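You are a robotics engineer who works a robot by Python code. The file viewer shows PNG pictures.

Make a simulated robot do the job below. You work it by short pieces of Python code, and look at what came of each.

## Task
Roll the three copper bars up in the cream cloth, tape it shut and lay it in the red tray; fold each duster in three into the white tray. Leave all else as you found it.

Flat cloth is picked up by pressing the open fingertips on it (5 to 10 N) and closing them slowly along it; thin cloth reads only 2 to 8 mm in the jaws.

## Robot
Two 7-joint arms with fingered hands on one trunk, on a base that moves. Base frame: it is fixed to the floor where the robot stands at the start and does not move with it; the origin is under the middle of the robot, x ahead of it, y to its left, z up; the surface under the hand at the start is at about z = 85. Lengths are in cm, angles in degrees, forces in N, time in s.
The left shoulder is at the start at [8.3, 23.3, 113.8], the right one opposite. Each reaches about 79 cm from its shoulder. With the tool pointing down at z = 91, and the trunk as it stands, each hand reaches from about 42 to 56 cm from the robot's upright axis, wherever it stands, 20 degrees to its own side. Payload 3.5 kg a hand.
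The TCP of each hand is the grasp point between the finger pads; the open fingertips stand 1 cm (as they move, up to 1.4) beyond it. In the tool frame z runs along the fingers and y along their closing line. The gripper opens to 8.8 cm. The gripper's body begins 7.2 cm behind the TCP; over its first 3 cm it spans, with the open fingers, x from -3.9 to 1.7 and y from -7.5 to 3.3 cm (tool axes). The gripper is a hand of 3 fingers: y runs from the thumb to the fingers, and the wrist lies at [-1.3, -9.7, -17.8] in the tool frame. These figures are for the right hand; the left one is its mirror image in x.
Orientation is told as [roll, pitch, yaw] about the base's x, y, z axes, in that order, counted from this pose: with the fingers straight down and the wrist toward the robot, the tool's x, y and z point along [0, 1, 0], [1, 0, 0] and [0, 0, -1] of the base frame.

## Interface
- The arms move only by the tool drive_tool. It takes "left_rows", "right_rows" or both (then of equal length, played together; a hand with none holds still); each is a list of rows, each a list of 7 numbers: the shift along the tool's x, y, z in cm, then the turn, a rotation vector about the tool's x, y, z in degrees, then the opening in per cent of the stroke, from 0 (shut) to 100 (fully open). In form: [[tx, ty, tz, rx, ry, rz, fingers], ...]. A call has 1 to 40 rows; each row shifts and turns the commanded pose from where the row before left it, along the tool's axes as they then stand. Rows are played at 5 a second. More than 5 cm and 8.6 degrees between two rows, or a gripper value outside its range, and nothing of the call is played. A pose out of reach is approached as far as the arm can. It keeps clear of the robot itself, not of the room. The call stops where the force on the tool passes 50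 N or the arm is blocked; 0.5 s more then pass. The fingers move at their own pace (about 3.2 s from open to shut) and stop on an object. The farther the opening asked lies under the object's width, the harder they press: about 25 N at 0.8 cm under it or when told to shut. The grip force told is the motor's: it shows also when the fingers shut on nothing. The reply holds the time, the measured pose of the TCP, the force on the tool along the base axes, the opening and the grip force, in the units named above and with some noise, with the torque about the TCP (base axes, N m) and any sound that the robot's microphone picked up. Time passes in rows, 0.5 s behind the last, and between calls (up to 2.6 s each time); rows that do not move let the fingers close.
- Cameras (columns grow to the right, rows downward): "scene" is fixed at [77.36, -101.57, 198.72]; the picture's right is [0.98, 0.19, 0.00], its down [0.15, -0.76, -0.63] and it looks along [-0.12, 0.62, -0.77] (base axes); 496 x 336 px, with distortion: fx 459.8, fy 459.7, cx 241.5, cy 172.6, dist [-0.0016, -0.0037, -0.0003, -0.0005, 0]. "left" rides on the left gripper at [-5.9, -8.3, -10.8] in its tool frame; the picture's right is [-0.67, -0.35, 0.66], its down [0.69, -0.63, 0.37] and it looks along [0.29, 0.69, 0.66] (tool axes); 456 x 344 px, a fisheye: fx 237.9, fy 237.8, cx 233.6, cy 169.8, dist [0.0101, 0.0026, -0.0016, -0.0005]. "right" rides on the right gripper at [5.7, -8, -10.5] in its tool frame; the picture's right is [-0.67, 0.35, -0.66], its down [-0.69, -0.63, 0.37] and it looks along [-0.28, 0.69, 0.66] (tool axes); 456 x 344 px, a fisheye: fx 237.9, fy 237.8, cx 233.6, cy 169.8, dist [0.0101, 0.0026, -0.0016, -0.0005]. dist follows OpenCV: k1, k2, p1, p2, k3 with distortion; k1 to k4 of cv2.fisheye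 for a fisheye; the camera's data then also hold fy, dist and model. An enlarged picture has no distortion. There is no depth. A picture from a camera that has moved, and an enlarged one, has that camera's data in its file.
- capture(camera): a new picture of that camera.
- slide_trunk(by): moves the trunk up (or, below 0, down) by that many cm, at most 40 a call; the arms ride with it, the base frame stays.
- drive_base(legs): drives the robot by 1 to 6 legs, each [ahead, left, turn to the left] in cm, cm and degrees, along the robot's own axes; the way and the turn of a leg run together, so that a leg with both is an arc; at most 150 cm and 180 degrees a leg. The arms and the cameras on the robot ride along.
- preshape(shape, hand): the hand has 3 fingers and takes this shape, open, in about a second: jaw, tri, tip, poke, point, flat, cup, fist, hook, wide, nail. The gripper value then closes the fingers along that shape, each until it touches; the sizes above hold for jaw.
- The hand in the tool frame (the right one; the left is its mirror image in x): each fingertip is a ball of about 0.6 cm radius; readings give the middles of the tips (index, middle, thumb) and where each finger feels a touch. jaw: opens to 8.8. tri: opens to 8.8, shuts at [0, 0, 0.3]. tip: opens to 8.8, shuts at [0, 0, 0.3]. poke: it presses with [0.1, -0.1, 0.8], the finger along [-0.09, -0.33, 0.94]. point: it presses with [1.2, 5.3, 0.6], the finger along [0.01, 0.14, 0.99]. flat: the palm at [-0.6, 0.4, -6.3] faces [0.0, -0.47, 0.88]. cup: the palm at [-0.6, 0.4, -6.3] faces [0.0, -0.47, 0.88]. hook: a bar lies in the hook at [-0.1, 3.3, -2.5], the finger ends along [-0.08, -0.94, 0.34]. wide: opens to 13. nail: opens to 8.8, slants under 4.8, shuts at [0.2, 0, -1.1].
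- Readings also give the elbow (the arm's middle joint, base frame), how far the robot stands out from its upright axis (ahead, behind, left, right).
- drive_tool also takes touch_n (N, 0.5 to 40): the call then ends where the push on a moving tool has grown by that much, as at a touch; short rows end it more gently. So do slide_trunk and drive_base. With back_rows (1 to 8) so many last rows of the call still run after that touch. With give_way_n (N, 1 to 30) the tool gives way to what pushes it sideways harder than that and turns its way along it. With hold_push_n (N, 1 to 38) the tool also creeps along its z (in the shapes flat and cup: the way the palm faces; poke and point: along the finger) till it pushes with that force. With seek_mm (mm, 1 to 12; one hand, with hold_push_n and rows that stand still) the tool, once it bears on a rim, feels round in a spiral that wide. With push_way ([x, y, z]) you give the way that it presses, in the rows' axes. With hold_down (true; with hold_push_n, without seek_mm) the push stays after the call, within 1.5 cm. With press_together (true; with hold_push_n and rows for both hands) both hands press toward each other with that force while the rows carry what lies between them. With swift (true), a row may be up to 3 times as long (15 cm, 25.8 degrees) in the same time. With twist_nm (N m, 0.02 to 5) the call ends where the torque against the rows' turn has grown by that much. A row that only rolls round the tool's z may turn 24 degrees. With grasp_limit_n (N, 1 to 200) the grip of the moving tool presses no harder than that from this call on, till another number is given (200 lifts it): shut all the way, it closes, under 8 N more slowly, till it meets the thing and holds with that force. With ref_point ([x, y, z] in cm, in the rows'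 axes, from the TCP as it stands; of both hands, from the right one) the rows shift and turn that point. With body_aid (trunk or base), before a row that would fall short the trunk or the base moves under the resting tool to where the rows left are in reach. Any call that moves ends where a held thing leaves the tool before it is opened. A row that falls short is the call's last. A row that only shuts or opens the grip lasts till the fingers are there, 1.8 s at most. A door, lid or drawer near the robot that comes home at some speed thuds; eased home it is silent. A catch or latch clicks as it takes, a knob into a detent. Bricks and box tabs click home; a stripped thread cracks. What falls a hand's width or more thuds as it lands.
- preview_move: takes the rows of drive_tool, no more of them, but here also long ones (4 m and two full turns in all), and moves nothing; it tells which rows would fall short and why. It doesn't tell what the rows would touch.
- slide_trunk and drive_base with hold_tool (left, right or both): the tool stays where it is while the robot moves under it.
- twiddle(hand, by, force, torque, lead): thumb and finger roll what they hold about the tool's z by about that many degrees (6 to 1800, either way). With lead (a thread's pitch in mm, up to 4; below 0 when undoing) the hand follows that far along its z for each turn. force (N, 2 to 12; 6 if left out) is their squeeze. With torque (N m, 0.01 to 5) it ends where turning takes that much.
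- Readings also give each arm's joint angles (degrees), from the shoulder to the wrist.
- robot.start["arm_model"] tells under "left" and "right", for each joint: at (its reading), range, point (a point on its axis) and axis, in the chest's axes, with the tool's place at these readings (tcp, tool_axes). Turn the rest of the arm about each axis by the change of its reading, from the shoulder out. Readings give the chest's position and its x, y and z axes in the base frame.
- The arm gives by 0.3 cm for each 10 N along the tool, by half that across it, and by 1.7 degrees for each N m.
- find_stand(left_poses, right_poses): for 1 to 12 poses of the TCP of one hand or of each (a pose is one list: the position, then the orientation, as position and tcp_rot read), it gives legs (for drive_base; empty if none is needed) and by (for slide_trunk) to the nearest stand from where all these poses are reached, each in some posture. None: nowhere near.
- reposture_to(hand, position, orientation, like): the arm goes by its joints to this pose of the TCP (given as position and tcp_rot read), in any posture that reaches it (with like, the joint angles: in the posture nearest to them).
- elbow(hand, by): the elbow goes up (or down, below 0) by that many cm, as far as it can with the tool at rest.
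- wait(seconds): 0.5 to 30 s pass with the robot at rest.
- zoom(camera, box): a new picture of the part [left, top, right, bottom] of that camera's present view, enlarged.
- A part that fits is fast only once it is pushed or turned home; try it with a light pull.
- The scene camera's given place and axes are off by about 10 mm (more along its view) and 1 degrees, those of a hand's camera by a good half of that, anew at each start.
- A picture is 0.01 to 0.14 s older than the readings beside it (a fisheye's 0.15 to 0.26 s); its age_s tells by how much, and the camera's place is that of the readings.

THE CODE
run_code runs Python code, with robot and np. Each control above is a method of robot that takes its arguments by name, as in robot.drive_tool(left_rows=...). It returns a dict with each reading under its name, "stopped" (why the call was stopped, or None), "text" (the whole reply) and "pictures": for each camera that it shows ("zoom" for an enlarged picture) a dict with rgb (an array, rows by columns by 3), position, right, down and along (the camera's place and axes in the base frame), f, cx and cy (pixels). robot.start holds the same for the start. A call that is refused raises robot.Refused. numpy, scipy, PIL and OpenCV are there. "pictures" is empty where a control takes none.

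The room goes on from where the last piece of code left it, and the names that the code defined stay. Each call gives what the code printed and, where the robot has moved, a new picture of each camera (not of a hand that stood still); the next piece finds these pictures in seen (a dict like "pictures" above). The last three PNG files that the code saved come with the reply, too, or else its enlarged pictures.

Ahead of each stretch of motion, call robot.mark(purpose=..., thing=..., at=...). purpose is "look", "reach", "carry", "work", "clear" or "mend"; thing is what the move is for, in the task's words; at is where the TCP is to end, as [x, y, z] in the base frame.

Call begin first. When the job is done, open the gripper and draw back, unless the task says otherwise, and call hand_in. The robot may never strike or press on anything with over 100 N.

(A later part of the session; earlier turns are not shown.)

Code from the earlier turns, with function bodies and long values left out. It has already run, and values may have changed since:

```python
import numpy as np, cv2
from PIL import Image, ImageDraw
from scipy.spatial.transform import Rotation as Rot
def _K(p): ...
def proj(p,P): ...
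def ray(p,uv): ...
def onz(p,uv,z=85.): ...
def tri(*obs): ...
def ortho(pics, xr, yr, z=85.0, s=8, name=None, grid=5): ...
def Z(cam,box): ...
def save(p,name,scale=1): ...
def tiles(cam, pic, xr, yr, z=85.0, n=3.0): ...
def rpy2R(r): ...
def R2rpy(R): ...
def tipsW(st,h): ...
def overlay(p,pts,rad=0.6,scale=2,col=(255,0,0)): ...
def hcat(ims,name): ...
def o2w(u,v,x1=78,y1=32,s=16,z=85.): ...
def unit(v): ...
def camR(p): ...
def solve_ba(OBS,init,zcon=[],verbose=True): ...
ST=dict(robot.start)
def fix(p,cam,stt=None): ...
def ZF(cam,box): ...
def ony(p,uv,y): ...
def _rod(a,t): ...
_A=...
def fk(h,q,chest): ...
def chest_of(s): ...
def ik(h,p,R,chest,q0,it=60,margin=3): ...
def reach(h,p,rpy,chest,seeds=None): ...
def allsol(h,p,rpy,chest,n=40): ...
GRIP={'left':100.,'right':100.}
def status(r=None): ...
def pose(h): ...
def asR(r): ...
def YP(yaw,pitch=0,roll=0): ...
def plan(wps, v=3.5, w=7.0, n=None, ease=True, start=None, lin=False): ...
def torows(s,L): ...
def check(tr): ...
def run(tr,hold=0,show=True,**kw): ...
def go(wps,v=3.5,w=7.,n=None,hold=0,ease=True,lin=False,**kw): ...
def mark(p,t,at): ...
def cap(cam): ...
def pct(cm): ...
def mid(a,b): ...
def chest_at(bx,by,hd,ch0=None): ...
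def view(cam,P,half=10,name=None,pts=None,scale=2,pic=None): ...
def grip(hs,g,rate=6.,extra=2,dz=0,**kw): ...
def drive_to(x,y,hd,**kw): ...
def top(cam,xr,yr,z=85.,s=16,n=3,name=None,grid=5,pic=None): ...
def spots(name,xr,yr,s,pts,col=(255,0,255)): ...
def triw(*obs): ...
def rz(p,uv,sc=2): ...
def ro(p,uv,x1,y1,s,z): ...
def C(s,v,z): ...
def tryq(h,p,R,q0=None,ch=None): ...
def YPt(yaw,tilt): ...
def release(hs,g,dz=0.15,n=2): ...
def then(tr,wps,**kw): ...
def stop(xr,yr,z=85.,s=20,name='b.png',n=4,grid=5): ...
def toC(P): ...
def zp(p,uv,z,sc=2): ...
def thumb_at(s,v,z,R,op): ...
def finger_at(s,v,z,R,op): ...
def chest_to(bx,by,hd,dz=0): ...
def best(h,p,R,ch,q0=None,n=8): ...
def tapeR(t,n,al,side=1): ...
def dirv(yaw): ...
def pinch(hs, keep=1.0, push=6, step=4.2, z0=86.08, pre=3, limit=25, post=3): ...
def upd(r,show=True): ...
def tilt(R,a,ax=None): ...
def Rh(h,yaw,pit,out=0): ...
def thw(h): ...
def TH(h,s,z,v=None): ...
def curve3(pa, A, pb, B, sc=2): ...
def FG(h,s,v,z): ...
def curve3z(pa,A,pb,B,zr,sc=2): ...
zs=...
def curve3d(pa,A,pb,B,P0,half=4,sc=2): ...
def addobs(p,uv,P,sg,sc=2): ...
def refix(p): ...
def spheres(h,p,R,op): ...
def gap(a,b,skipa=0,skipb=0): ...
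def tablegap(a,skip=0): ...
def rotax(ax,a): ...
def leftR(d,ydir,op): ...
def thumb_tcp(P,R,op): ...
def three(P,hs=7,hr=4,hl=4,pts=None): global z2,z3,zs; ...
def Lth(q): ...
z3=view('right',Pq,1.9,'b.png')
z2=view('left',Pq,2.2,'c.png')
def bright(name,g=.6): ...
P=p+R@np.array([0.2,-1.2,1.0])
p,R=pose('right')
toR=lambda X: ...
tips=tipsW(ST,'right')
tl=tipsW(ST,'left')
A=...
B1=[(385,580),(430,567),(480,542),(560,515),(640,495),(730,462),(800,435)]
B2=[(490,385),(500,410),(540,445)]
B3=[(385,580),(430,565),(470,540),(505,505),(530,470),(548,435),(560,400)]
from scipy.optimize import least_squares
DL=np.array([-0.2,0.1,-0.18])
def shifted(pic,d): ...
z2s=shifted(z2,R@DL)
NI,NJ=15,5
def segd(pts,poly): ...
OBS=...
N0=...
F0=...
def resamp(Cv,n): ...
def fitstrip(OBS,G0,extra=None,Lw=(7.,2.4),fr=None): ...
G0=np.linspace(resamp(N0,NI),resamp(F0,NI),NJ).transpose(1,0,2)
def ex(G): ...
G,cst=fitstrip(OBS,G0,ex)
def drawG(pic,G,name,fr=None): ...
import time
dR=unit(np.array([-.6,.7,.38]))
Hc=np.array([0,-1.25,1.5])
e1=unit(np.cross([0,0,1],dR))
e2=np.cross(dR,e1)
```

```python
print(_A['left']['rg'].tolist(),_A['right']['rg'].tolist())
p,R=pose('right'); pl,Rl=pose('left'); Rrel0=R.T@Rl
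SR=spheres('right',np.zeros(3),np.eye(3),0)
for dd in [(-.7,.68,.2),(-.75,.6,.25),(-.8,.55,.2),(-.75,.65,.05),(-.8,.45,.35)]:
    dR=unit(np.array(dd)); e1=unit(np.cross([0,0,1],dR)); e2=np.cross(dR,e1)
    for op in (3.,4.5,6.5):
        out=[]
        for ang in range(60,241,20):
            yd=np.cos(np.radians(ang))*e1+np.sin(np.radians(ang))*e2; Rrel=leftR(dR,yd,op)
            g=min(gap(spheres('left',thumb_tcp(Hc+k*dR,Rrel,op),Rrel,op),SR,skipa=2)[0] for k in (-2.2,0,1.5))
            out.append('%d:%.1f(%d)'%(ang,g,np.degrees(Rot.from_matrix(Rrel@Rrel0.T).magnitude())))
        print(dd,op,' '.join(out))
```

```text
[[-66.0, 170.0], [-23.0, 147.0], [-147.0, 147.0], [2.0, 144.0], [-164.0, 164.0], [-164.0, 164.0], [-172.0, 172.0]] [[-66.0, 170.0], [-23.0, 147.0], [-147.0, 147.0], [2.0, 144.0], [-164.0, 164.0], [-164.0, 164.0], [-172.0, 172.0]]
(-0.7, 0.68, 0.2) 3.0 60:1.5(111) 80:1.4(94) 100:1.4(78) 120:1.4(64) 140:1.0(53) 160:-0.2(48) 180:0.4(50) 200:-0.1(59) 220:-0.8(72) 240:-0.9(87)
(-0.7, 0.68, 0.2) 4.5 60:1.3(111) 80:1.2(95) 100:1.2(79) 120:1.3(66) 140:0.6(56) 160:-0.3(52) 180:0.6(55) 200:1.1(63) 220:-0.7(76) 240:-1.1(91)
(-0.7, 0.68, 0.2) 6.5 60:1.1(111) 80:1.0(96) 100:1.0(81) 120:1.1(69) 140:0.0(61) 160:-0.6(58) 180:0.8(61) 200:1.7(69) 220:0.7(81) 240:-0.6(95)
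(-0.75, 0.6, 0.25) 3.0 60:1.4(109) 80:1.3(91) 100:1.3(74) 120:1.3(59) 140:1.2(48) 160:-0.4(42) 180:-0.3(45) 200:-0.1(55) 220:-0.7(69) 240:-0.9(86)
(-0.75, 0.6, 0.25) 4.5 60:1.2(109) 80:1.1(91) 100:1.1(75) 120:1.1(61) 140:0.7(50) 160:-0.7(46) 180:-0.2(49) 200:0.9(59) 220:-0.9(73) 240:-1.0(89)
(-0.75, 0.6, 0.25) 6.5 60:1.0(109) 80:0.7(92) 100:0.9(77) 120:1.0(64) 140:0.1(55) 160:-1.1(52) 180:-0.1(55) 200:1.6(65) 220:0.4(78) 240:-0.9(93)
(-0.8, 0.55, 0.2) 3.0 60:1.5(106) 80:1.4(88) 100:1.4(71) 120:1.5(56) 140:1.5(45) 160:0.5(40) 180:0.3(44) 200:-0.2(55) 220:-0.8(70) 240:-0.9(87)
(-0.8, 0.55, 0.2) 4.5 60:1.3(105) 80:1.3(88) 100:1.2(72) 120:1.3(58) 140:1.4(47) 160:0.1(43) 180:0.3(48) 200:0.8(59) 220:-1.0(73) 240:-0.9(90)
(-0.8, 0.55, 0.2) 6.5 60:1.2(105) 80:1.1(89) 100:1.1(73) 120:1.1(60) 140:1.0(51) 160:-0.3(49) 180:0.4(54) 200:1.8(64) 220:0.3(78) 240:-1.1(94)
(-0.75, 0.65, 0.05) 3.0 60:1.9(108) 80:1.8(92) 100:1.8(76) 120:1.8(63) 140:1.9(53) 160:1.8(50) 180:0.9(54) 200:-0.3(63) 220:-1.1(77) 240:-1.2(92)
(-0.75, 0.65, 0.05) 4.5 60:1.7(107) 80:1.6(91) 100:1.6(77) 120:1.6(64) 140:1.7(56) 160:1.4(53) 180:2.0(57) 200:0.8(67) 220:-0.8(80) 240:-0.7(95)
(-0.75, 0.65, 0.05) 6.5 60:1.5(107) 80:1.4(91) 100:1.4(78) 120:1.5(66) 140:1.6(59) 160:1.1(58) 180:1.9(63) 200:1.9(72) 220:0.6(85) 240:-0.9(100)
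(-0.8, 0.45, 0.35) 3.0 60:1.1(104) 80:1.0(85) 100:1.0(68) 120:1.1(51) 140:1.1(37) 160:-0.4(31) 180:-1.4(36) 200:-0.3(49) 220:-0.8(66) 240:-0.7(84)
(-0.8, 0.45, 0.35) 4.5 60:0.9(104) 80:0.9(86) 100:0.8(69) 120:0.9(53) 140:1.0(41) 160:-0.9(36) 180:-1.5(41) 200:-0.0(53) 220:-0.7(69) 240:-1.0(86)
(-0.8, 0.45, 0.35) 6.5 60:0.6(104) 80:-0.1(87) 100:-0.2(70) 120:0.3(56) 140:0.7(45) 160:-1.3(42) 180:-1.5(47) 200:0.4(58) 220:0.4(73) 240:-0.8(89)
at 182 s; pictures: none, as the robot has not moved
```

```python
dR=unit(np.array([-.78,.6,.15])); e1=unit(np.cross([0,0,1],dR)); e2=np.cross(dR,e1)
ch=chest_of(ST); qR0=np.array(ST['right_joint angles']); qL0=np.array(ST['left_joint angles'])
def relL(ang,op): return leftR(dR,np.cos(np.radians(ang))*e1+np.sin(np.radians(ang))*e2,op)
res=[]; t0=time.time()
for ang,op in [(135,4.45),(200,6.5)]:
  Rrel=relL(ang,op); prel=thumb_tcp(Hc,Rrel,op)
  for pos in [(40,-36,93),(43,-36,95),(41,-42,94)]:
    for pit in (-55,-40,-25,-10):
      for yaw in (-45,-24,-5):
        for rol in (-20,0,20):
            Rr=YP(yaw,pit,rol); pr=np.array(pos,float); Rl2=Rr@Rrel; pl2=pr+Rr@prel
            tg=min(tablegap(spheres('left',pl2,Rl2,op))[0],tablegap(spheres('right',pr,Rr,0))[0])
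            if tg<2.: continue
            qR,eR=ik('right',pr,Rr,ch,qR0,it=25,margin=6)
            if eR>.1: continue
            qL,eL=ik('left',pl2,Rl2,ch,qL0,it=25,margin=6)
            if eL>.1: continue
            aR=np.degrees(Rot.from_matrix(Rr@R.T).magnitude()); aL=np.degrees(Rot.from_matrix(Rl2@Rl.T).magnitude())
            res.append((np.linalg.norm(qR-qR0)+np.linalg.norm(qL-qL0),ang,pos,(rol,pit,yaw),round(aR),round(aL),tg,np.round(R2rpy(Rl2)).tolist(),qR.round().tolist(),qL.round().tolist()))
res.sort(key=lambda a:a[0]); print(time.time()-t0,len(res))
for a in res[:14]: print(round(a[0]),*a[1:])
print()
for a in [a for a in res if a[1]==200][:6]: print(round(a[0]),*a[1:])
```

```text
0.21953535079956055 49
85 135 (43, -36, 95) (20, -25, -45) 32 41 4.4 [-87.0, 14.0, -11.0] [58.0, 20.0, -44.0, 106.0, 34.0, -134.0, 137.0] [56.0, 27.0, -44.0, 77.0, 98.0, -23.0, 62.0]
89 135 (40, -36, 93) (20, -25, -45) 32 41 2.4 [-87.0, 14.0, -11.0] [52.0, 19.0, -45.0, 112.0, 32.0, -137.0, 139.0] [51.0, 28.0, -46.0, 83.0, 88.0, -20.0, 69.0]
90 200 (40, -36, 93) (20, -10, -45) 46 23 3.7 [-63.0, -36.0, -23.0] [51.0, 14.0, -32.0, 110.0, 44.0, -140.0, 135.0] [45.0, 16.0, -27.0, 81.0, 109.0, -31.0, -13.0]
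96 200 (43, -36, 95) (20, -10, -45) 46 23 5.6 [-63.0, -36.0, -23.0] [57.0, 15.0, -31.0, 104.0, 46.0, -137.0, 134.0] [50.0, 16.0, -24.0, 75.0, 112.0, -35.0, -13.0]
101 200 (41, -42, 94) (20, -10, -45) 46 23 4.6 [-63.0, -36.0, -23.0] [51.0, 26.0, -30.0, 113.0, 51.0, -135.0, 133.0] [52.0, 9.0, -28.0, 71.0, 107.0, -28.0, -15.0]
102 135 (41, -42, 94) (20, -25, -45) 32 41 3.4 [-87.0, 14.0, -11.0] [52.0, 31.0, -43.0, 116.0, 37.0, -131.0, 137.0] [57.0, 19.0, -47.0, 73.0, 82.0, -20.0, 73.0]
109 200 (40, -36, 93) (0, -10, -24) 42 36 2.1 [-84.0, -27.0, 6.0] [58.0, 19.0, -36.0, 107.0, 58.0, -144.0, 120.0] [37.0, 16.0, -35.0, 88.0, 78.0, 3.0, 13.0]
110 200 (43, -36, 95) (0, -10, -24) 42 36 2.4 [-84.0, -27.0, 6.0] [64.0, 21.0, -37.0, 100.0, 60.0, -138.0, 117.0] [44.0, 19.0, -37.0, 84.0, 84.0, 5.0, 13.0]
111 200 (40, -36, 93) (20, -25, -24) 34 46 3.3 [-71.0, -50.0, 4.0] [62.0, 42.0, -58.0, 120.0, 37.0, -107.0, 132.0] [38.0, 18.0, -38.0, 90.0, 63.0, 11.0, 2.0]
113 200 (43, -36, 95) (20, -25, -24) 34 46 3.1 [-71.0, -50.0, 4.0] [66.0, 42.0, -57.0, 115.0, 39.0, -103.0, 129.0] [45.0, 21.0, -40.0, 86.0, 69.0, 12.0, 2.0]
117 135 (43, -36, 95) (20, -40, -24) 23 49 2.0 [-95.0, 2.0, 8.0] [69.0, 43.0, -70.0, 116.0, 22.0, -104.0, 138.0] [34.0, -1.0, -15.0, 85.0, 55.0, -21.0, 58.0]
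122 200 (41, -42, 94) (0, -10, -24) 42 36 2.7 [-84.0, -27.0, 6.0] [59.0, 32.0, -37.0, 109.0, 64.0, -134.0, 117.0] [42.0, 5.0, -32.0, 79.0, 68.0, 1.0, 18.0]
131 200 (41, -42, 94) (20, -25, -24) 34 46 3.4 [-71.0, -50.0, 4.0] [63.0, 55.0, -59.0, 122.0, 38.0, -95.0, 130.0] [43.0, 7.0, -35.0, 80.0, 53.0, 8.0, 6.0]
131 135 (43, -36, 95) (0, -10, -45) 47 62 2.0 [-97.0, 37.0, -22.0] [61.0, 1.0, -23.0, 89.0, 44.0, -157.0, 127.0] [59.0, 27.0, -46.0, 71.0, 120.0, -38.0, 72.0]

90 200 (40, -36, 93) (20, -10, -45) 46 23 3.7 [-63.0, -36.0, -23.0] [51.0, 14.0, -32.0, 110.0, 44.0, -140.0, 135.0] [45.0, 16.0, -27.0, 81.0, 109.0, -31.0, -13.0]
96 200 (43, -36, 95) (20, -10, -45) 46 23 5.6 [-63.0, -36.0, -23.0] [57.0, 15.0, -31.0, 104.0, 46.0, -137.0, 134.0] [50.0, 16.0, -24.0, 75.0, 112.0, -35.0, -13.0]
101 200 (41, -42, 94) (20, -10, -45) 46 23 4.6 [-63.0, -36.0, -23.0] [51.0, 26.0, -30.0, 113.0, 51.0, -135.0, 133.0] [52.0, 9.0, -28.0, 71.0, 107.0, -28.0, -15.0]
109 200 (40, -36, 93) (0, -10, -24) 42 36 2.1 [-84.0, -27.0, 6.0] [58.0, 19.0, -36.0, 107.0, 58.0, -144.0, 120.0] [37.0, 16.0, -35.0, 88.0, 78.0, 3.0, 13.0]
110 200 (43, -36, 95) (0, -10, -24) 42 36 2.4 [-84.0, -27.0, 6.0] [64.0, 21.0, -37.0, 100.0, 60.0, -138.0, 117.0] [44.0, 19.0, -37.0, 84.0, 84.0, 5.0, 13.0]
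111 200 (40, -36, 93) (20, -25, -24) 34 46 3.3 [-71.0, -50.0, 4.0] [62.0, 42.0, -58.0, 120.0, 37.0, -107.0, 132.0] [38.0, 18.0, -38.0, 90.0, 63.0, 11.0, 2.0]
at 182 s; pictures: none, as the robot has not moved
```

```python
p,R=pose('right'); pl,Rl=pose('left'); Rrel0=R.T@Rl
th0=R.T@(tipsW(ST,'left')[2]-p)
Rrel=relL(198,6.5); pre=np.array([.45,-1.75,1.1])-2.2*dR
pr=np.array([43.5,-36,94.]); Rr=YP(-45,-10,20)
def slerp(A,B,f): return A@Rot.from_rotvec(f*Rot.from_matrix(A.T@B).as_rotvec()).as_matrix()
def sm(f): f=np.clip(f,0,1); return f*f*(3-2*f)
N=12; tr={'left':[],'right':[]}
for i in range(1,N+1):
    f=sm(i/N)*.6+.4*i/N
    a=p+(pr-p)*np.array([f,f,min(1,f*1.3)]); Ra=slerp(R,Rr,f)
    op=4.45+(6.5-4.45)*sm(f*1.5); Rq=slerp(Rrel0,Rrel,f)
    th=th0+(pre-th0)*np.array([sm(f*1.6),sm(f*1.6-.6),f])+np.array([.6,-.3,1.2])*np.sin(np.pi*f)
    b=a+Ra@thumb_tcp(th,Rq,op); Rb=Ra@Rq
    tr['right'].append((a,Ra,0)); tr['left'].append((b,Rb,pct(op)))
    print(i,th.round(1),gap(spheres('left',b,Rb,op),spheres('right',a,Ra,0)),tablegap(spheres('left',b,Rb,op)),tablegap(spheres('right',a,Ra,0)))
print(max(np.linalg.norm(r[3:6]) for h in tr for r in torows(pose(h),tr[h])),pct(6.5),GRIP)
check(tr)
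```

```text
1 [ 0.6 -3.5  2.1] (np.float64(2.2), (np.int64(1), np.int64(1))) (np.float64(1.5), 14) (np.float64(4.6), 0)
2 [ 0.9 -3.5  2.2] (np.float64(2.4), (np.int64(0), np.int64(0))) (np.float64(1.7), 14) (np.float64(4.8), 0)
3 [ 1.3 -3.6  2.4] (np.float64(1.9), (np.int64(16), np.int64(16))) (np.float64(1.6), 0) (np.float64(5.1), 0)
4 [ 1.7 -3.6  2.6] (np.float64(1.4), (np.int64(16), np.int64(16))) (np.float64(2.0), 0) (np.float64(5.5), 0)
5 [ 2.2 -3.7  2.6] (np.float64(1.2), (np.int64(16), np.int64(16))) (np.float64(2.7), 0) (np.float64(6.0), 0)
6 [ 2.6 -3.7  2.6] (np.float64(1.4), (np.int64(16), np.int64(16))) (np.float64(3.3), 15) (np.float64(6.5), 0)
7 [ 2.7 -3.6  2.4] (np.float64(1.6), (np.int64(16), np.int64(16))) (np.float64(4.0), 15) (np.float64(7.1), 0)
8 [ 2.6 -3.5  2.1] (np.float64(1.9), (np.int64(16), np.int64(16))) (np.float64(4.7), 15) (np.float64(7.6), 0)
9 [ 2.5 -3.3  1.7] (np.float64(2.3), (np.int64(16), np.int64(16))) (np.float64(5.2), 15) (np.float64(7.9), 0)
10 [ 2.4 -3.2  1.3] (np.float64(2.5), (np.int64(0), np.int64(0))) (np.float64(5.5), 15) (np.float64(8.0), 0)
11 [ 2.3 -3.1  1. ] (np.float64(2.1), (np.int64(0), np.int64(1))) (np.float64(5.7), 15) (np.float64(8.0), 8)
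12 [ 2.2 -3.1  0.8] (np.float64(1.9), (np.int64(0), np.int64(1))) (np.float64(5.8), 15) (np.float64(7.9), 8)
4.990871325083158 73.86363636363636 {'left': 51.13636363636363, 'right': 0.0}
preview(12 rows): every row is in reach
left fingertips at the last pose, as now bent (base frame): [[47.7, -34.5, 97.6], [48.6, -34.2, 96.6], [43.6, -32.5, 94.1]]
right fingertips at the last pose, as now bent (base frame): [[44.3, -35.8, 93.9], [43.0, -36.6, 93.4], [43.4, -35.6, 93.6]]
at 182 s; pictures: scene
```

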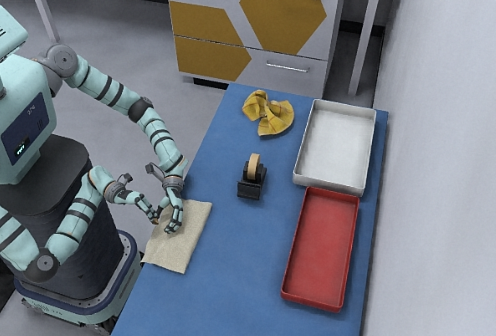

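```python
tr={'left':[],'right':[]}
for i in range(1,N+1):
    f=sm(i/N)*.6+.4*i/N
    a=p+(pr-p)*np.array([f,f,min(1,f*1.3)]); Ra=slerp(R,Rr,f)
    op=4.45+(6.5-4.45)*sm(f*1.5); Rq=slerp(Rrel0,Rrel,f)
    th=th0+(pre-th0)*np.array([sm(f*1.6),sm(f*1.6-.6),f])+np.array([1.1,-.1,1.5])*np.sin(np.pi*f)
    b=a+Ra@thumb_tcp(th,Rq,op); Rb=Ra@Rq
    tr['right'].append((a,Ra,0)); tr['left'].append((b,Rb,pct(op)))
print([gap(spheres('left',l[0],l[1],l[2]*.088),spheres('right',r_[0],r_[1],0))[0] for l,r_ in zip(tr['left'],tr['right'])])
mark('mend','tape',pr)
r=run(tr,hold=1)
p,R=pose('right'); pl,Rl=pose('left'); print(toR(tipsW(ST,'left')).round(2))
P=p+R@np.array([0.5,-1.5,1.0]); three(P,4,3,3.3)
```

```text
[np.float64(2.2), np.float64(2.5), np.float64(2.2), np.float64(1.8), np.float64(1.8), np.float64(2.0), np.float64(2.1), np.float64(2.2), np.float64(2.5), np.float64(2.5), np.float64(2.2), np.float64(1.9)]
t 184.4 stopped: None | base [-13.88, -22.64, -6.5]
  l [45.88, -33.26, 95.74] [-64.0, -34.5, -22.0] F [2.7, 3.4, -4.0] open 6.22 grip 0.1 q [48, 19, -23, 78, 112, -36, -9]
  r [43.49, -35.98, 93.97] [20.5, -10.1, -44.9] F [-1.2, 0.7, 0.7] open 0.0 grip 7.2 q [56, 16, -33, 104, 45, -135, 134]
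  > left joints allow a turn about the tool's z of: [60.0, -10.0]
  > right joints allow a turn about the tool's z of: [40.0, -330.0]
[[ 5.36  3.45 -1.86]
 [ 5.78  3.63 -0.62]
 [ 2.11 -3.15  0.73]]
at 184 s; pictures: scene, right, left, a.png, b.png, c.png
```

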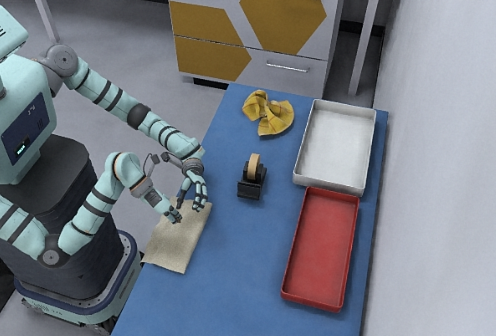

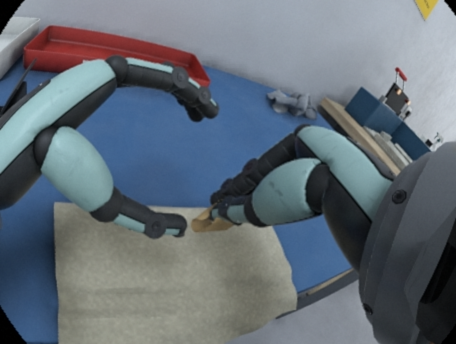

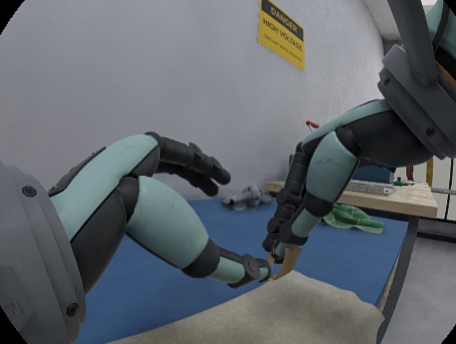

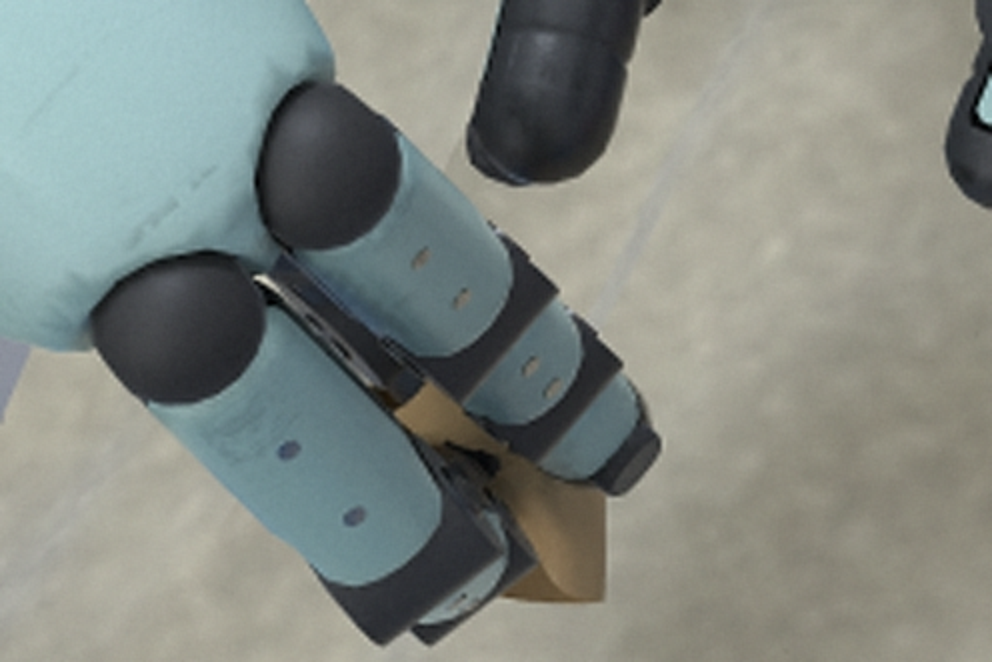

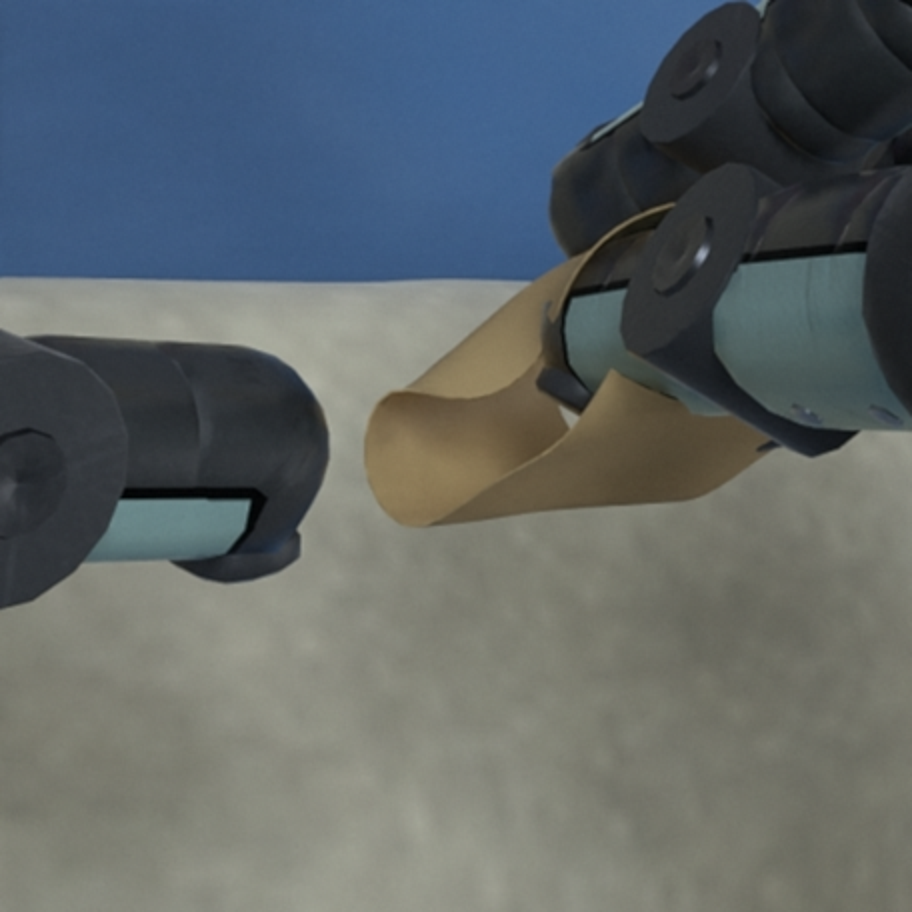

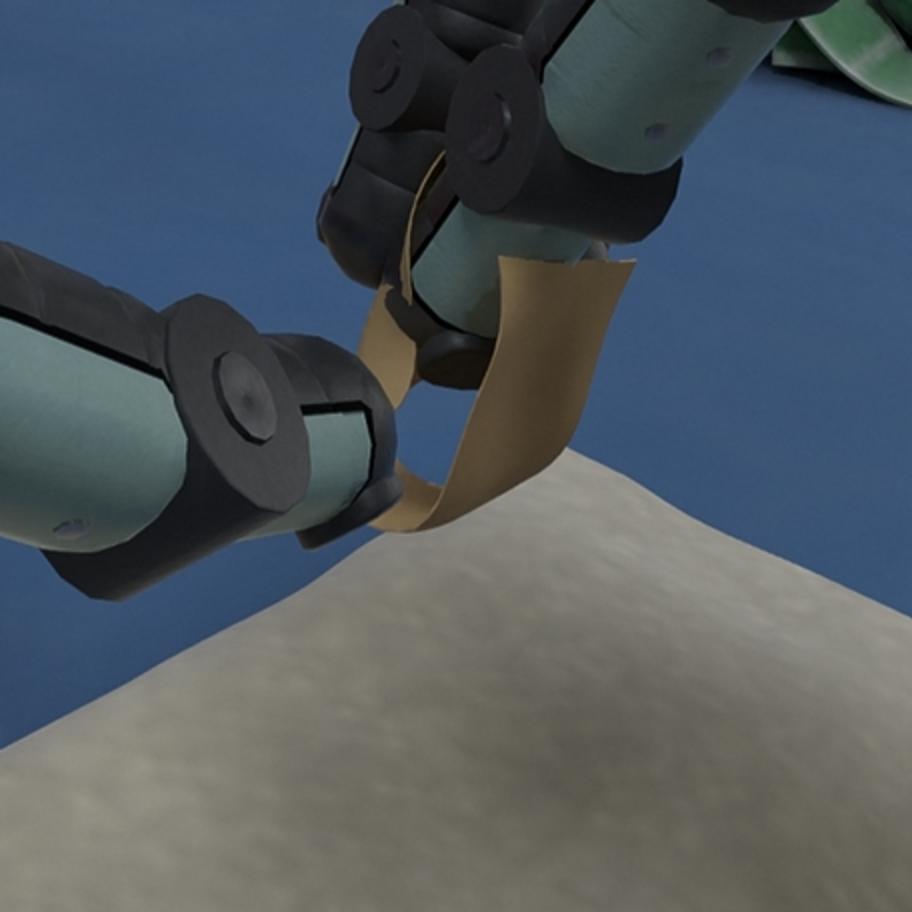

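```python
print(toR(z2['position']).round(1))
# offset of the left hand from the knuckle discs (known in the right tool frame)
DISC=[np.array([.81,-.96,-1.35]),np.array([1.19,.65,-.94])]
def off(pic,uvs):
    out=[]
    for q,uv in zip(DISC,uvs):
        pos,w=rz(pic,uv); X=p+R@q; d=(X-pos); out.append(R.T@(d-w*(d@w)))
    return np.array(out)
print('right cam',off(z3,[(688,255),(695,68)]).round(2)); print('left cam',off(z2,[(483,127),(382,66)]).round(2))
DL=off(z2,[(483,127),(382,66)]).mean(0); z2s=shifted(z2,R@DL)
for nm,a,b in [('B near corner',(613,370),(500,257)),('B far corner',(790,440),(636,261)),('left thumb disc',(20,485),(245,397)),('bottom',(420,526),(415,530))]:
    X,e=triw(rz(z3,a),rz(z2s,b)); print(nm,toR(X).round(2),e.round(3))
A=[(540,365),(490,393),(440,397),(395,392),(370,420),(366,470),(385,512),(420,526),(480,495),(540,455),(580,420)]
B=[(405,280),(385,290),(360,350),(345,420),(350,490),(375,525),(415,530),(440,500),(470,420),(497,340),(500,257)]
for uv,Xs in zip(A,curve3d(z3,A,z2s,B,P)): print(uv,[toR(X).round(2).tolist() for X in Xs])
pos,w=rz(z2s,(432,430)); print('see-through ray',[toR(pos+w*k).round(2) for k in (12,13,14,15,16)])
overlay(z3,list(tipsW(ST,'left')+R@DL),scale=2).save('b.png')
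```

```text
[  7.8 -14.2  -6.2]
right cam [[-0.03  0.02 -0.03]
 [-0.05  0.04 -0.06]]
left cam [[-0.08 -0.01 -0.08]
 [-0.06  0.   -0.08]]
B near corner [ 0.51 -1.53 -0.58] [0.07 0.07]
B far corner [-0.79 -1.18 -0.84] [0.08 0.08]
left thumb disc [ 3.22 -4.44 -0.34] [0.05 0.05]
bottom [ 0.21 -2.02  1.72] [0.03 0.03]
(540, 365) [[-0.69, 0.74, 3.36]]
(490, 393) [[-0.15, -0.18, 2.74]]
(440, 397) [[1.51, -2.47, -0.53], [0.6, -1.1, 1.75]]
(395, 392) [[1.73, -2.58, -0.41], [1.71, -2.54, -0.35], [1.68, -2.49, -0.26], [1.65, -2.45, -0.19], [1.63, -2.41, -0.13], [1.6, -2.37, -0.06], [1.58, -2.33, 0.0], [1.55, -2.3, 0.07], [1.54, -2.27, 0.11], [1.51, -2.23, 0.18], [1.49, -2.21, 0.22], [1.47, -2.17, 0.29]]
(370, 420) [[1.89, -3.01, -0.73], [1.83, -2.91, -0.55], [1.79, -2.84, -0.44], [1.75, -2.78, -0.33], [1.71, -2.73, -0.24], [1.68, -2.68, -0.15], [1.66, -2.64, -0.08], [1.62, -2.59, 0.01], [1.6, -2.56, 0.07], [1.39, -2.24, 0.63]]
(366, 470) [[0.87, -2.03, 1.57]]
(385, 512) [[0.51, -2.07, 1.77]]
(420, 526) [[1.54, -3.63, -1.33], [0.23, -1.98, 1.76]]
(480, 495) [[1.14, -3.02, -0.93], [-0.3, -1.19, 2.28]]
(540, 455) [[0.81, -2.42, -0.7], [-0.9, -0.18, 2.94]]
(580, 420) [[0.68, -2.03, -0.7], [-1.36, 0.72, 3.55]]
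see-through ray [array([ 2.24, -4.99, -0.9 ]), array([ 1.78, -4.22, -0.45]), array([ 1.33, -3.45, -0.  ]), array([ 0.87, -2.68,  0.44]), array([ 0.42, -1.9 ,  0.89])]
at 184 s; pictures: b.png
```

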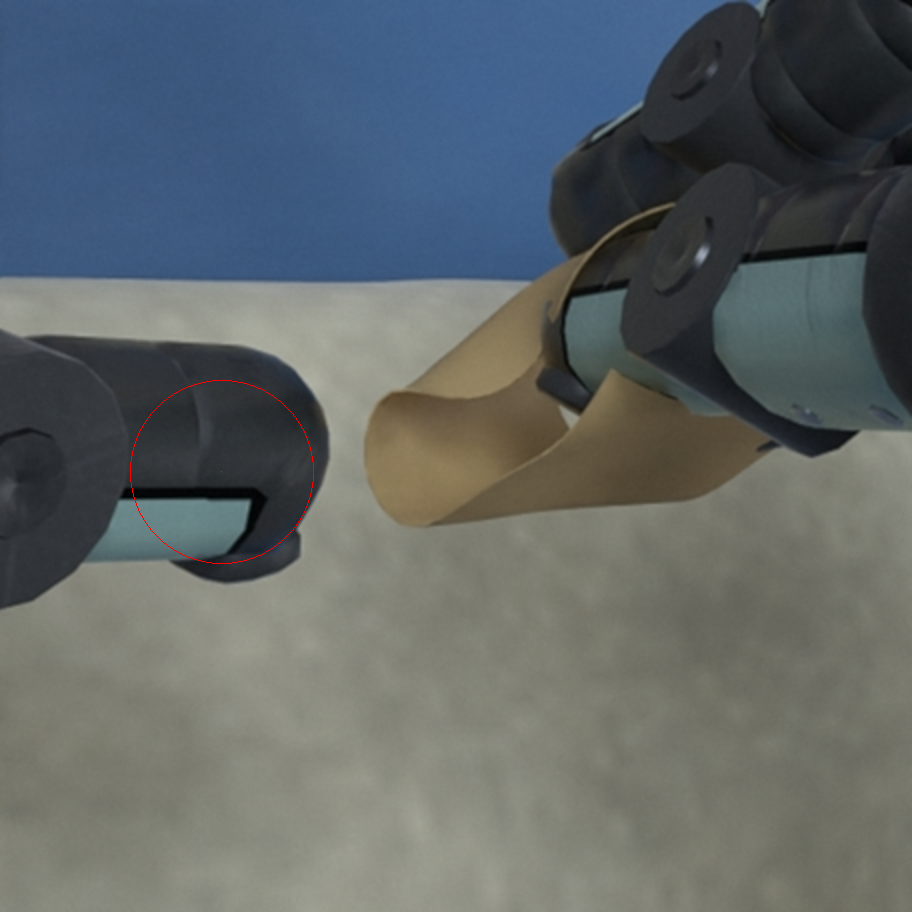

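```python
THL=np.array(ST['left_fingertips'][2]); print(THL)
def LT(q): return Lth(np.array(q)-DL)
mark('mend','tape',LT((-.1,-1.35,1.45)))
r=go({'left':[(LT((1.1,-2.35,.8)),None),(LT((.5,-1.85,1.0)),None),(LT((-.1,-1.35,1.45)),None)]},v=.4,hold=1)
p,R=pose('right'); print(toR(tipsW(ST,'left')[2]).round(2))
P=p+R@np.array([0,-1.3,1.0]); three(P,4,3,3.3)
```

```text
[-0.01 -3.92  0.16]
t 186.9 stopped: None | base [-13.88, -22.64, -6.5]
  l [46.1, -35.9, 94.61] [-63.9, -34.4, -22.1] F [3.4, 5.2, -1.9] open 6.58 grip 0.0 q [50, 14, -23, 73, 112, -36, -13]
  r [43.51, -36.04, 93.98] [20.0, -9.9, -44.8] F [0.1, -0.2, 0.3] open 0.0 grip 6.7 q [57, 16, -33, 104, 46, -135, 134]
  > left joints allow a turn about the tool's z of: [50.0, -10.0]
[-0.08 -1.45  1.59]
at 187 s; pictures: scene, left, a.png, b.png, c.png
```

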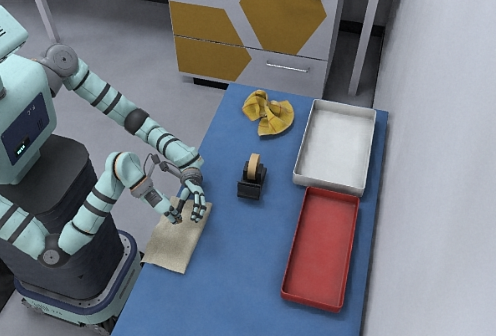

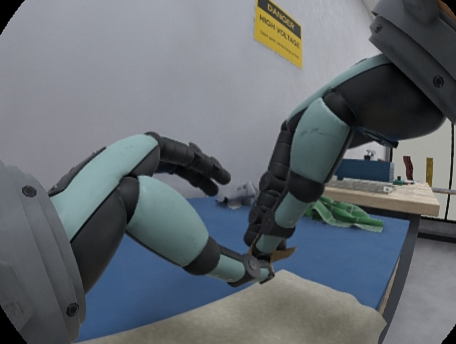

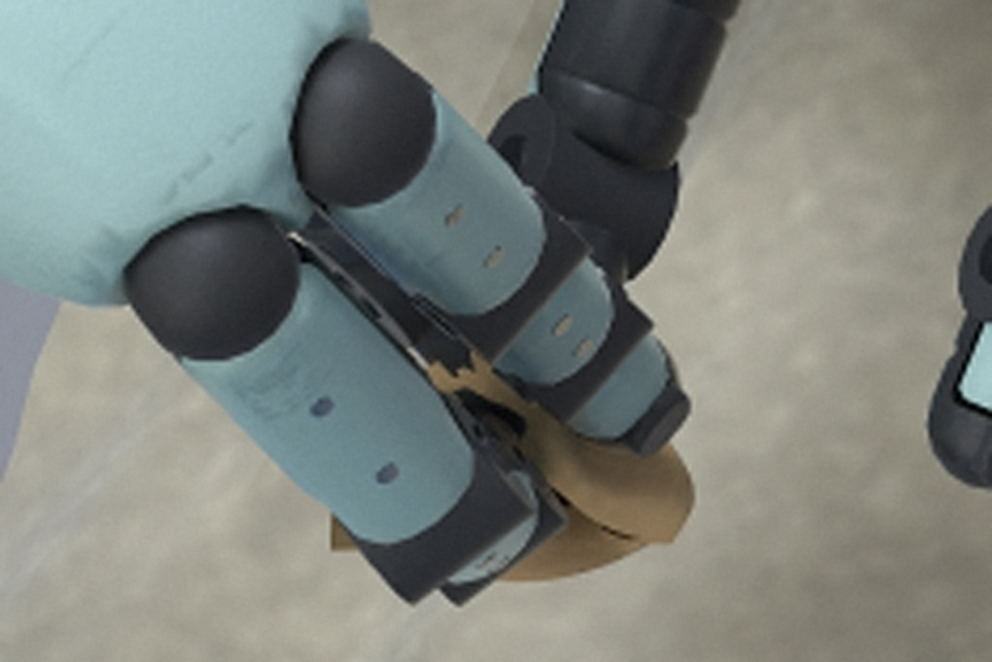

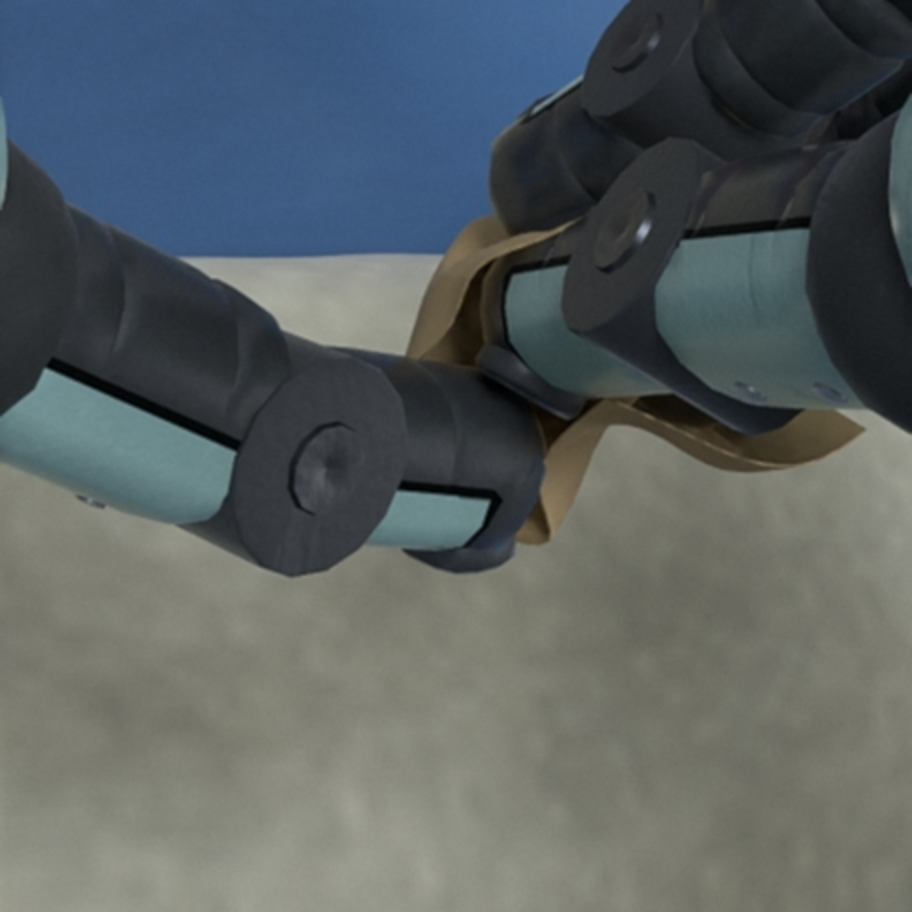

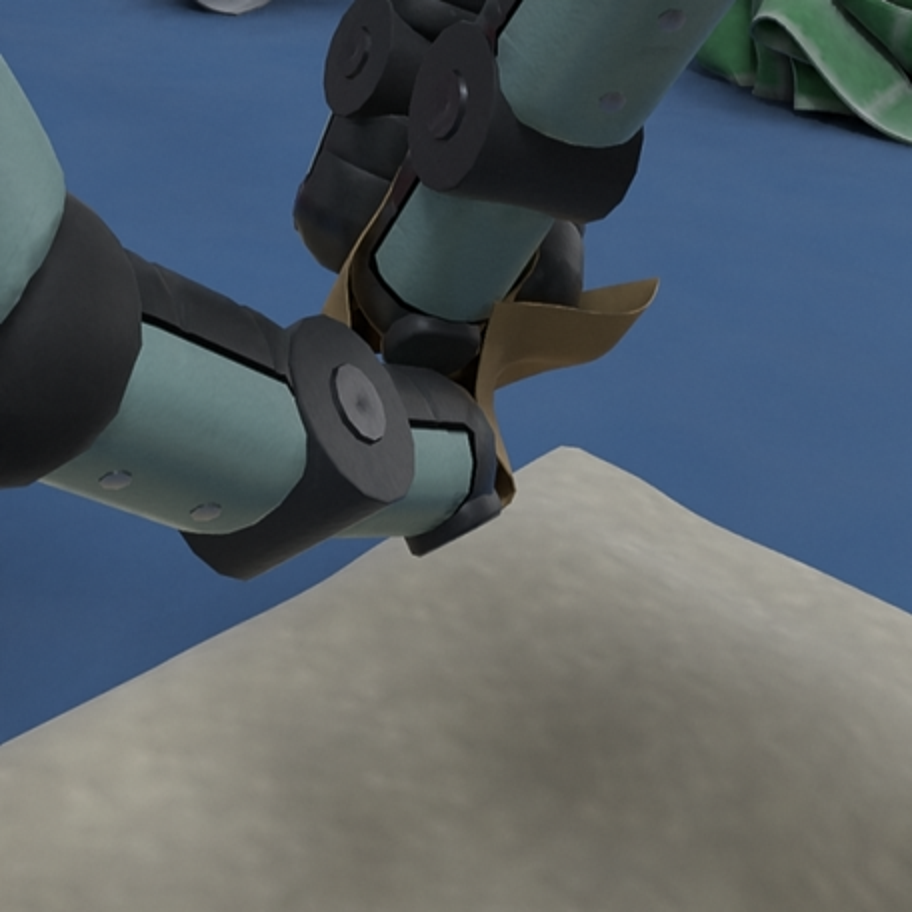

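```python
print('right cam',off(z3,[(625,228),(637,42)]).round(2)); print('left cam',off(z2,[(448,104),(356,55)]).round(2))
DL=off(z2,[(448,104),(356,55)]).mean(0); z2s=shifted(z2,R@DL)
for nm,a,b in [('B near corner',(600,400),(497,303)),('B far corner',(865,429),(660,279)),('left thumb disc',(325,468),(360,402)),('bottom',(543,542),(510,503))]:
    X,e=triw(rz(z3,a),rz(z2s,b)); print(nm,toR(X).round(2),e.round(3))
X,e=triw(rz(z3,(865,429)),rz(z2s,(660,279)),rz(zs,(332,550))); print(toR(X).round(2),e)
print(toR(zs['position']).round(0),toR(z2['position']).round(1))
za=view('scene',p+R@np.array([-0.8,-.8,1]),2.6,'a.png'); bright('a.png',.7)
zb=view('right',p+R@np.array([-0.8,-1.2,0.5]),1.7,'b.png'); bright('b.png',.55)
zc=view('left',p+R@np.array([-.8,-1,0.7]),2,'c.png'); bright('c.png',.55)
```

```text
right cam [[-0.05  0.01 -0.04]
 [-0.04  0.04 -0.05]]
left cam [[-0.07 -0.02 -0.03]
 [-0.07  0.   -0.07]]
B near corner [-0.28 -1.13  0.05] [0.04 0.04]
B far corner [-2.27  0.1  -0.17] [0.04 0.04]
left thumb disc [ 1.07 -2.63  0.46] [0.03 0.03]
bottom [-1.22 -1.28  1.68] [0.02 0.02]
[-2.24  0.12 -0.15] [0.01 0.07 0.07]
[ 10.  87. -95.] [  5.6 -12.5  -5.4]
at 187 s; pictures: a.png, b.png, c.png
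```

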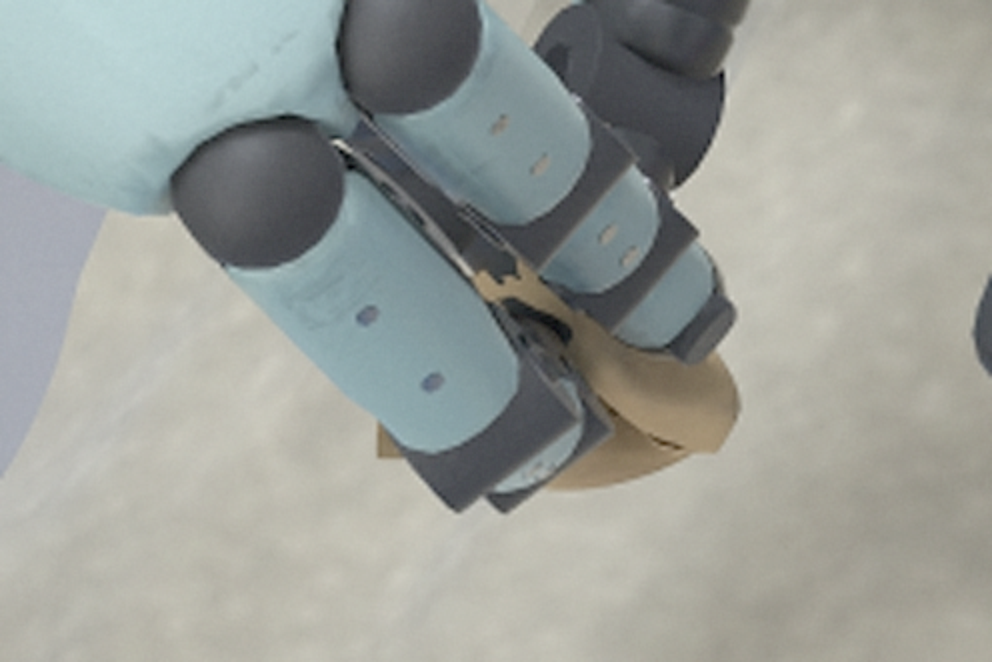

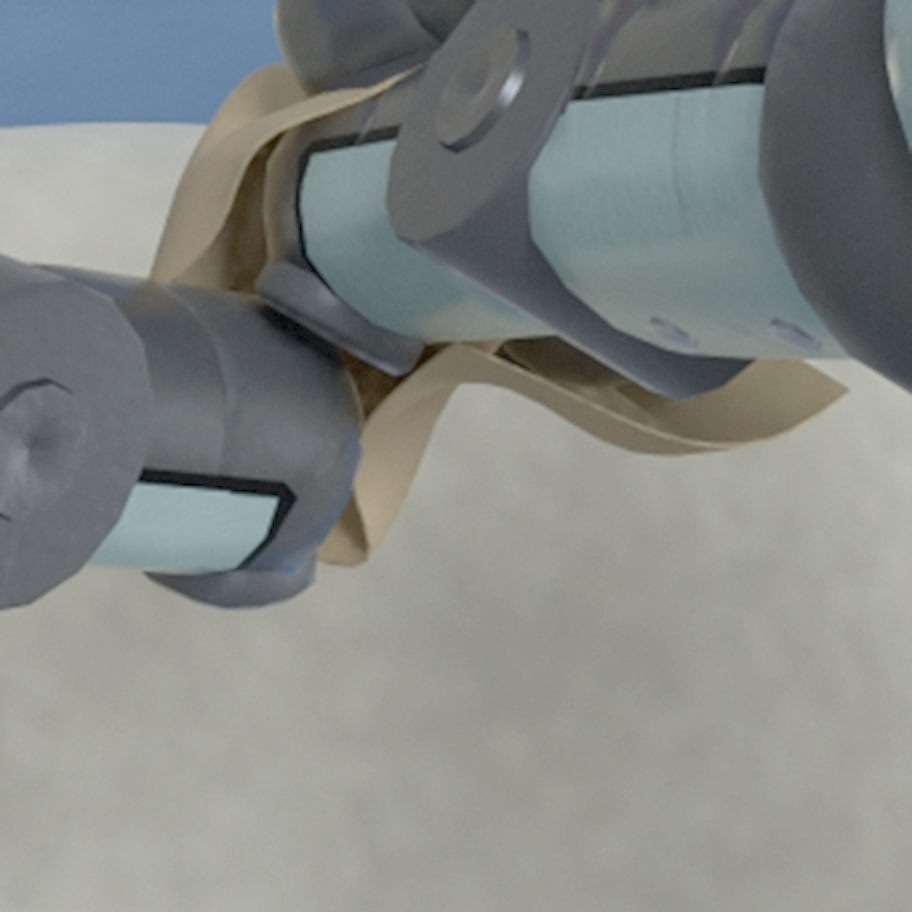

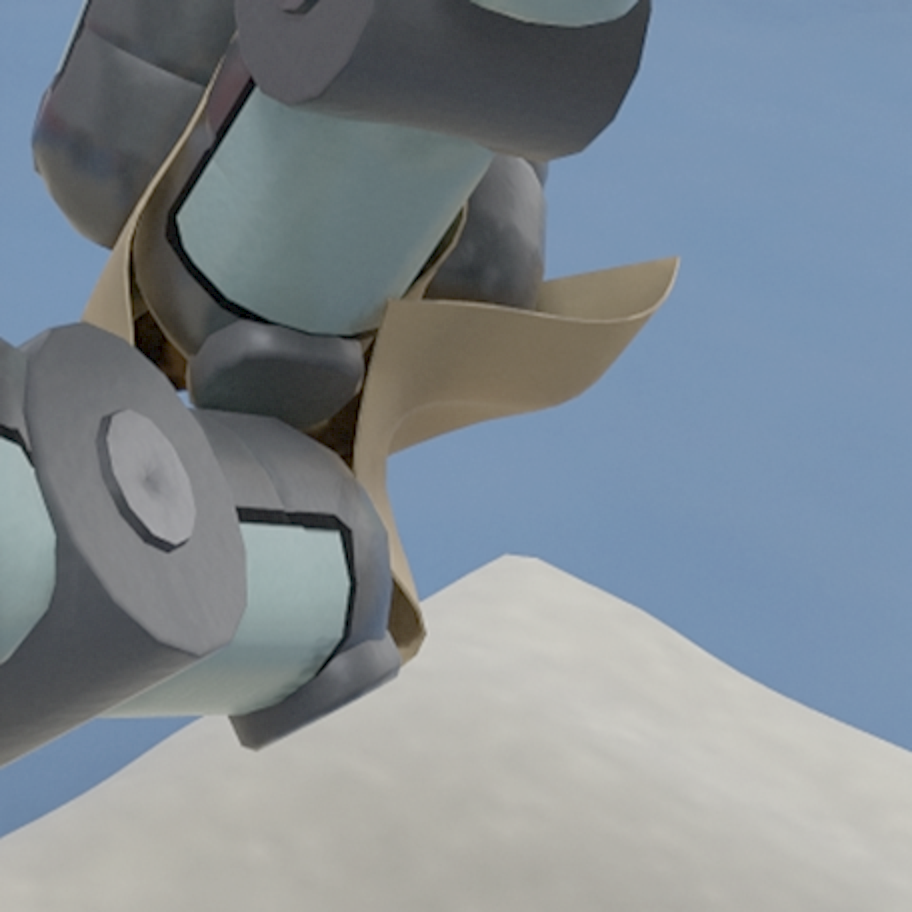

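```python
mark('mend','tape',LT((-.5,-2.2,1.9)))
r=go({'left':[(LT((-.45,-1.75,1.6)),None),(LT((-.6,-2.3,1.9)),None)]},v=.3,hold=1)
p,R=pose('right'); print(toR(tipsW(ST,'left')[2]).round(2))
P=p+R@np.array([-.3,-1.3,1.0]); three(P,4,3,3.3)
```

```text
t 188.7 stopped: None | base [-13.88, -22.64, -6.5]
  l [45.38, -35.65, 93.87] [-64.0, -34.5, -22.0] F [4.7, 2.3, -2.5] open 6.5 grip 0.1 q [48, 14, -23, 75, 112, -36, -13]
  r [43.49, -36.01, 94.0] [20.1, -9.9, -44.8] F [0.2, -0.1, -1.6] open 0.0 grip 6.5 q [57, 16, -33, 104, 46, -135, 134]
  > left joints allow a turn about the tool's z of: [50.0, 0.0]
[-0.49 -2.23  2.19]
at 189 s; pictures: scene, left, a.png, b.png, c.png
```

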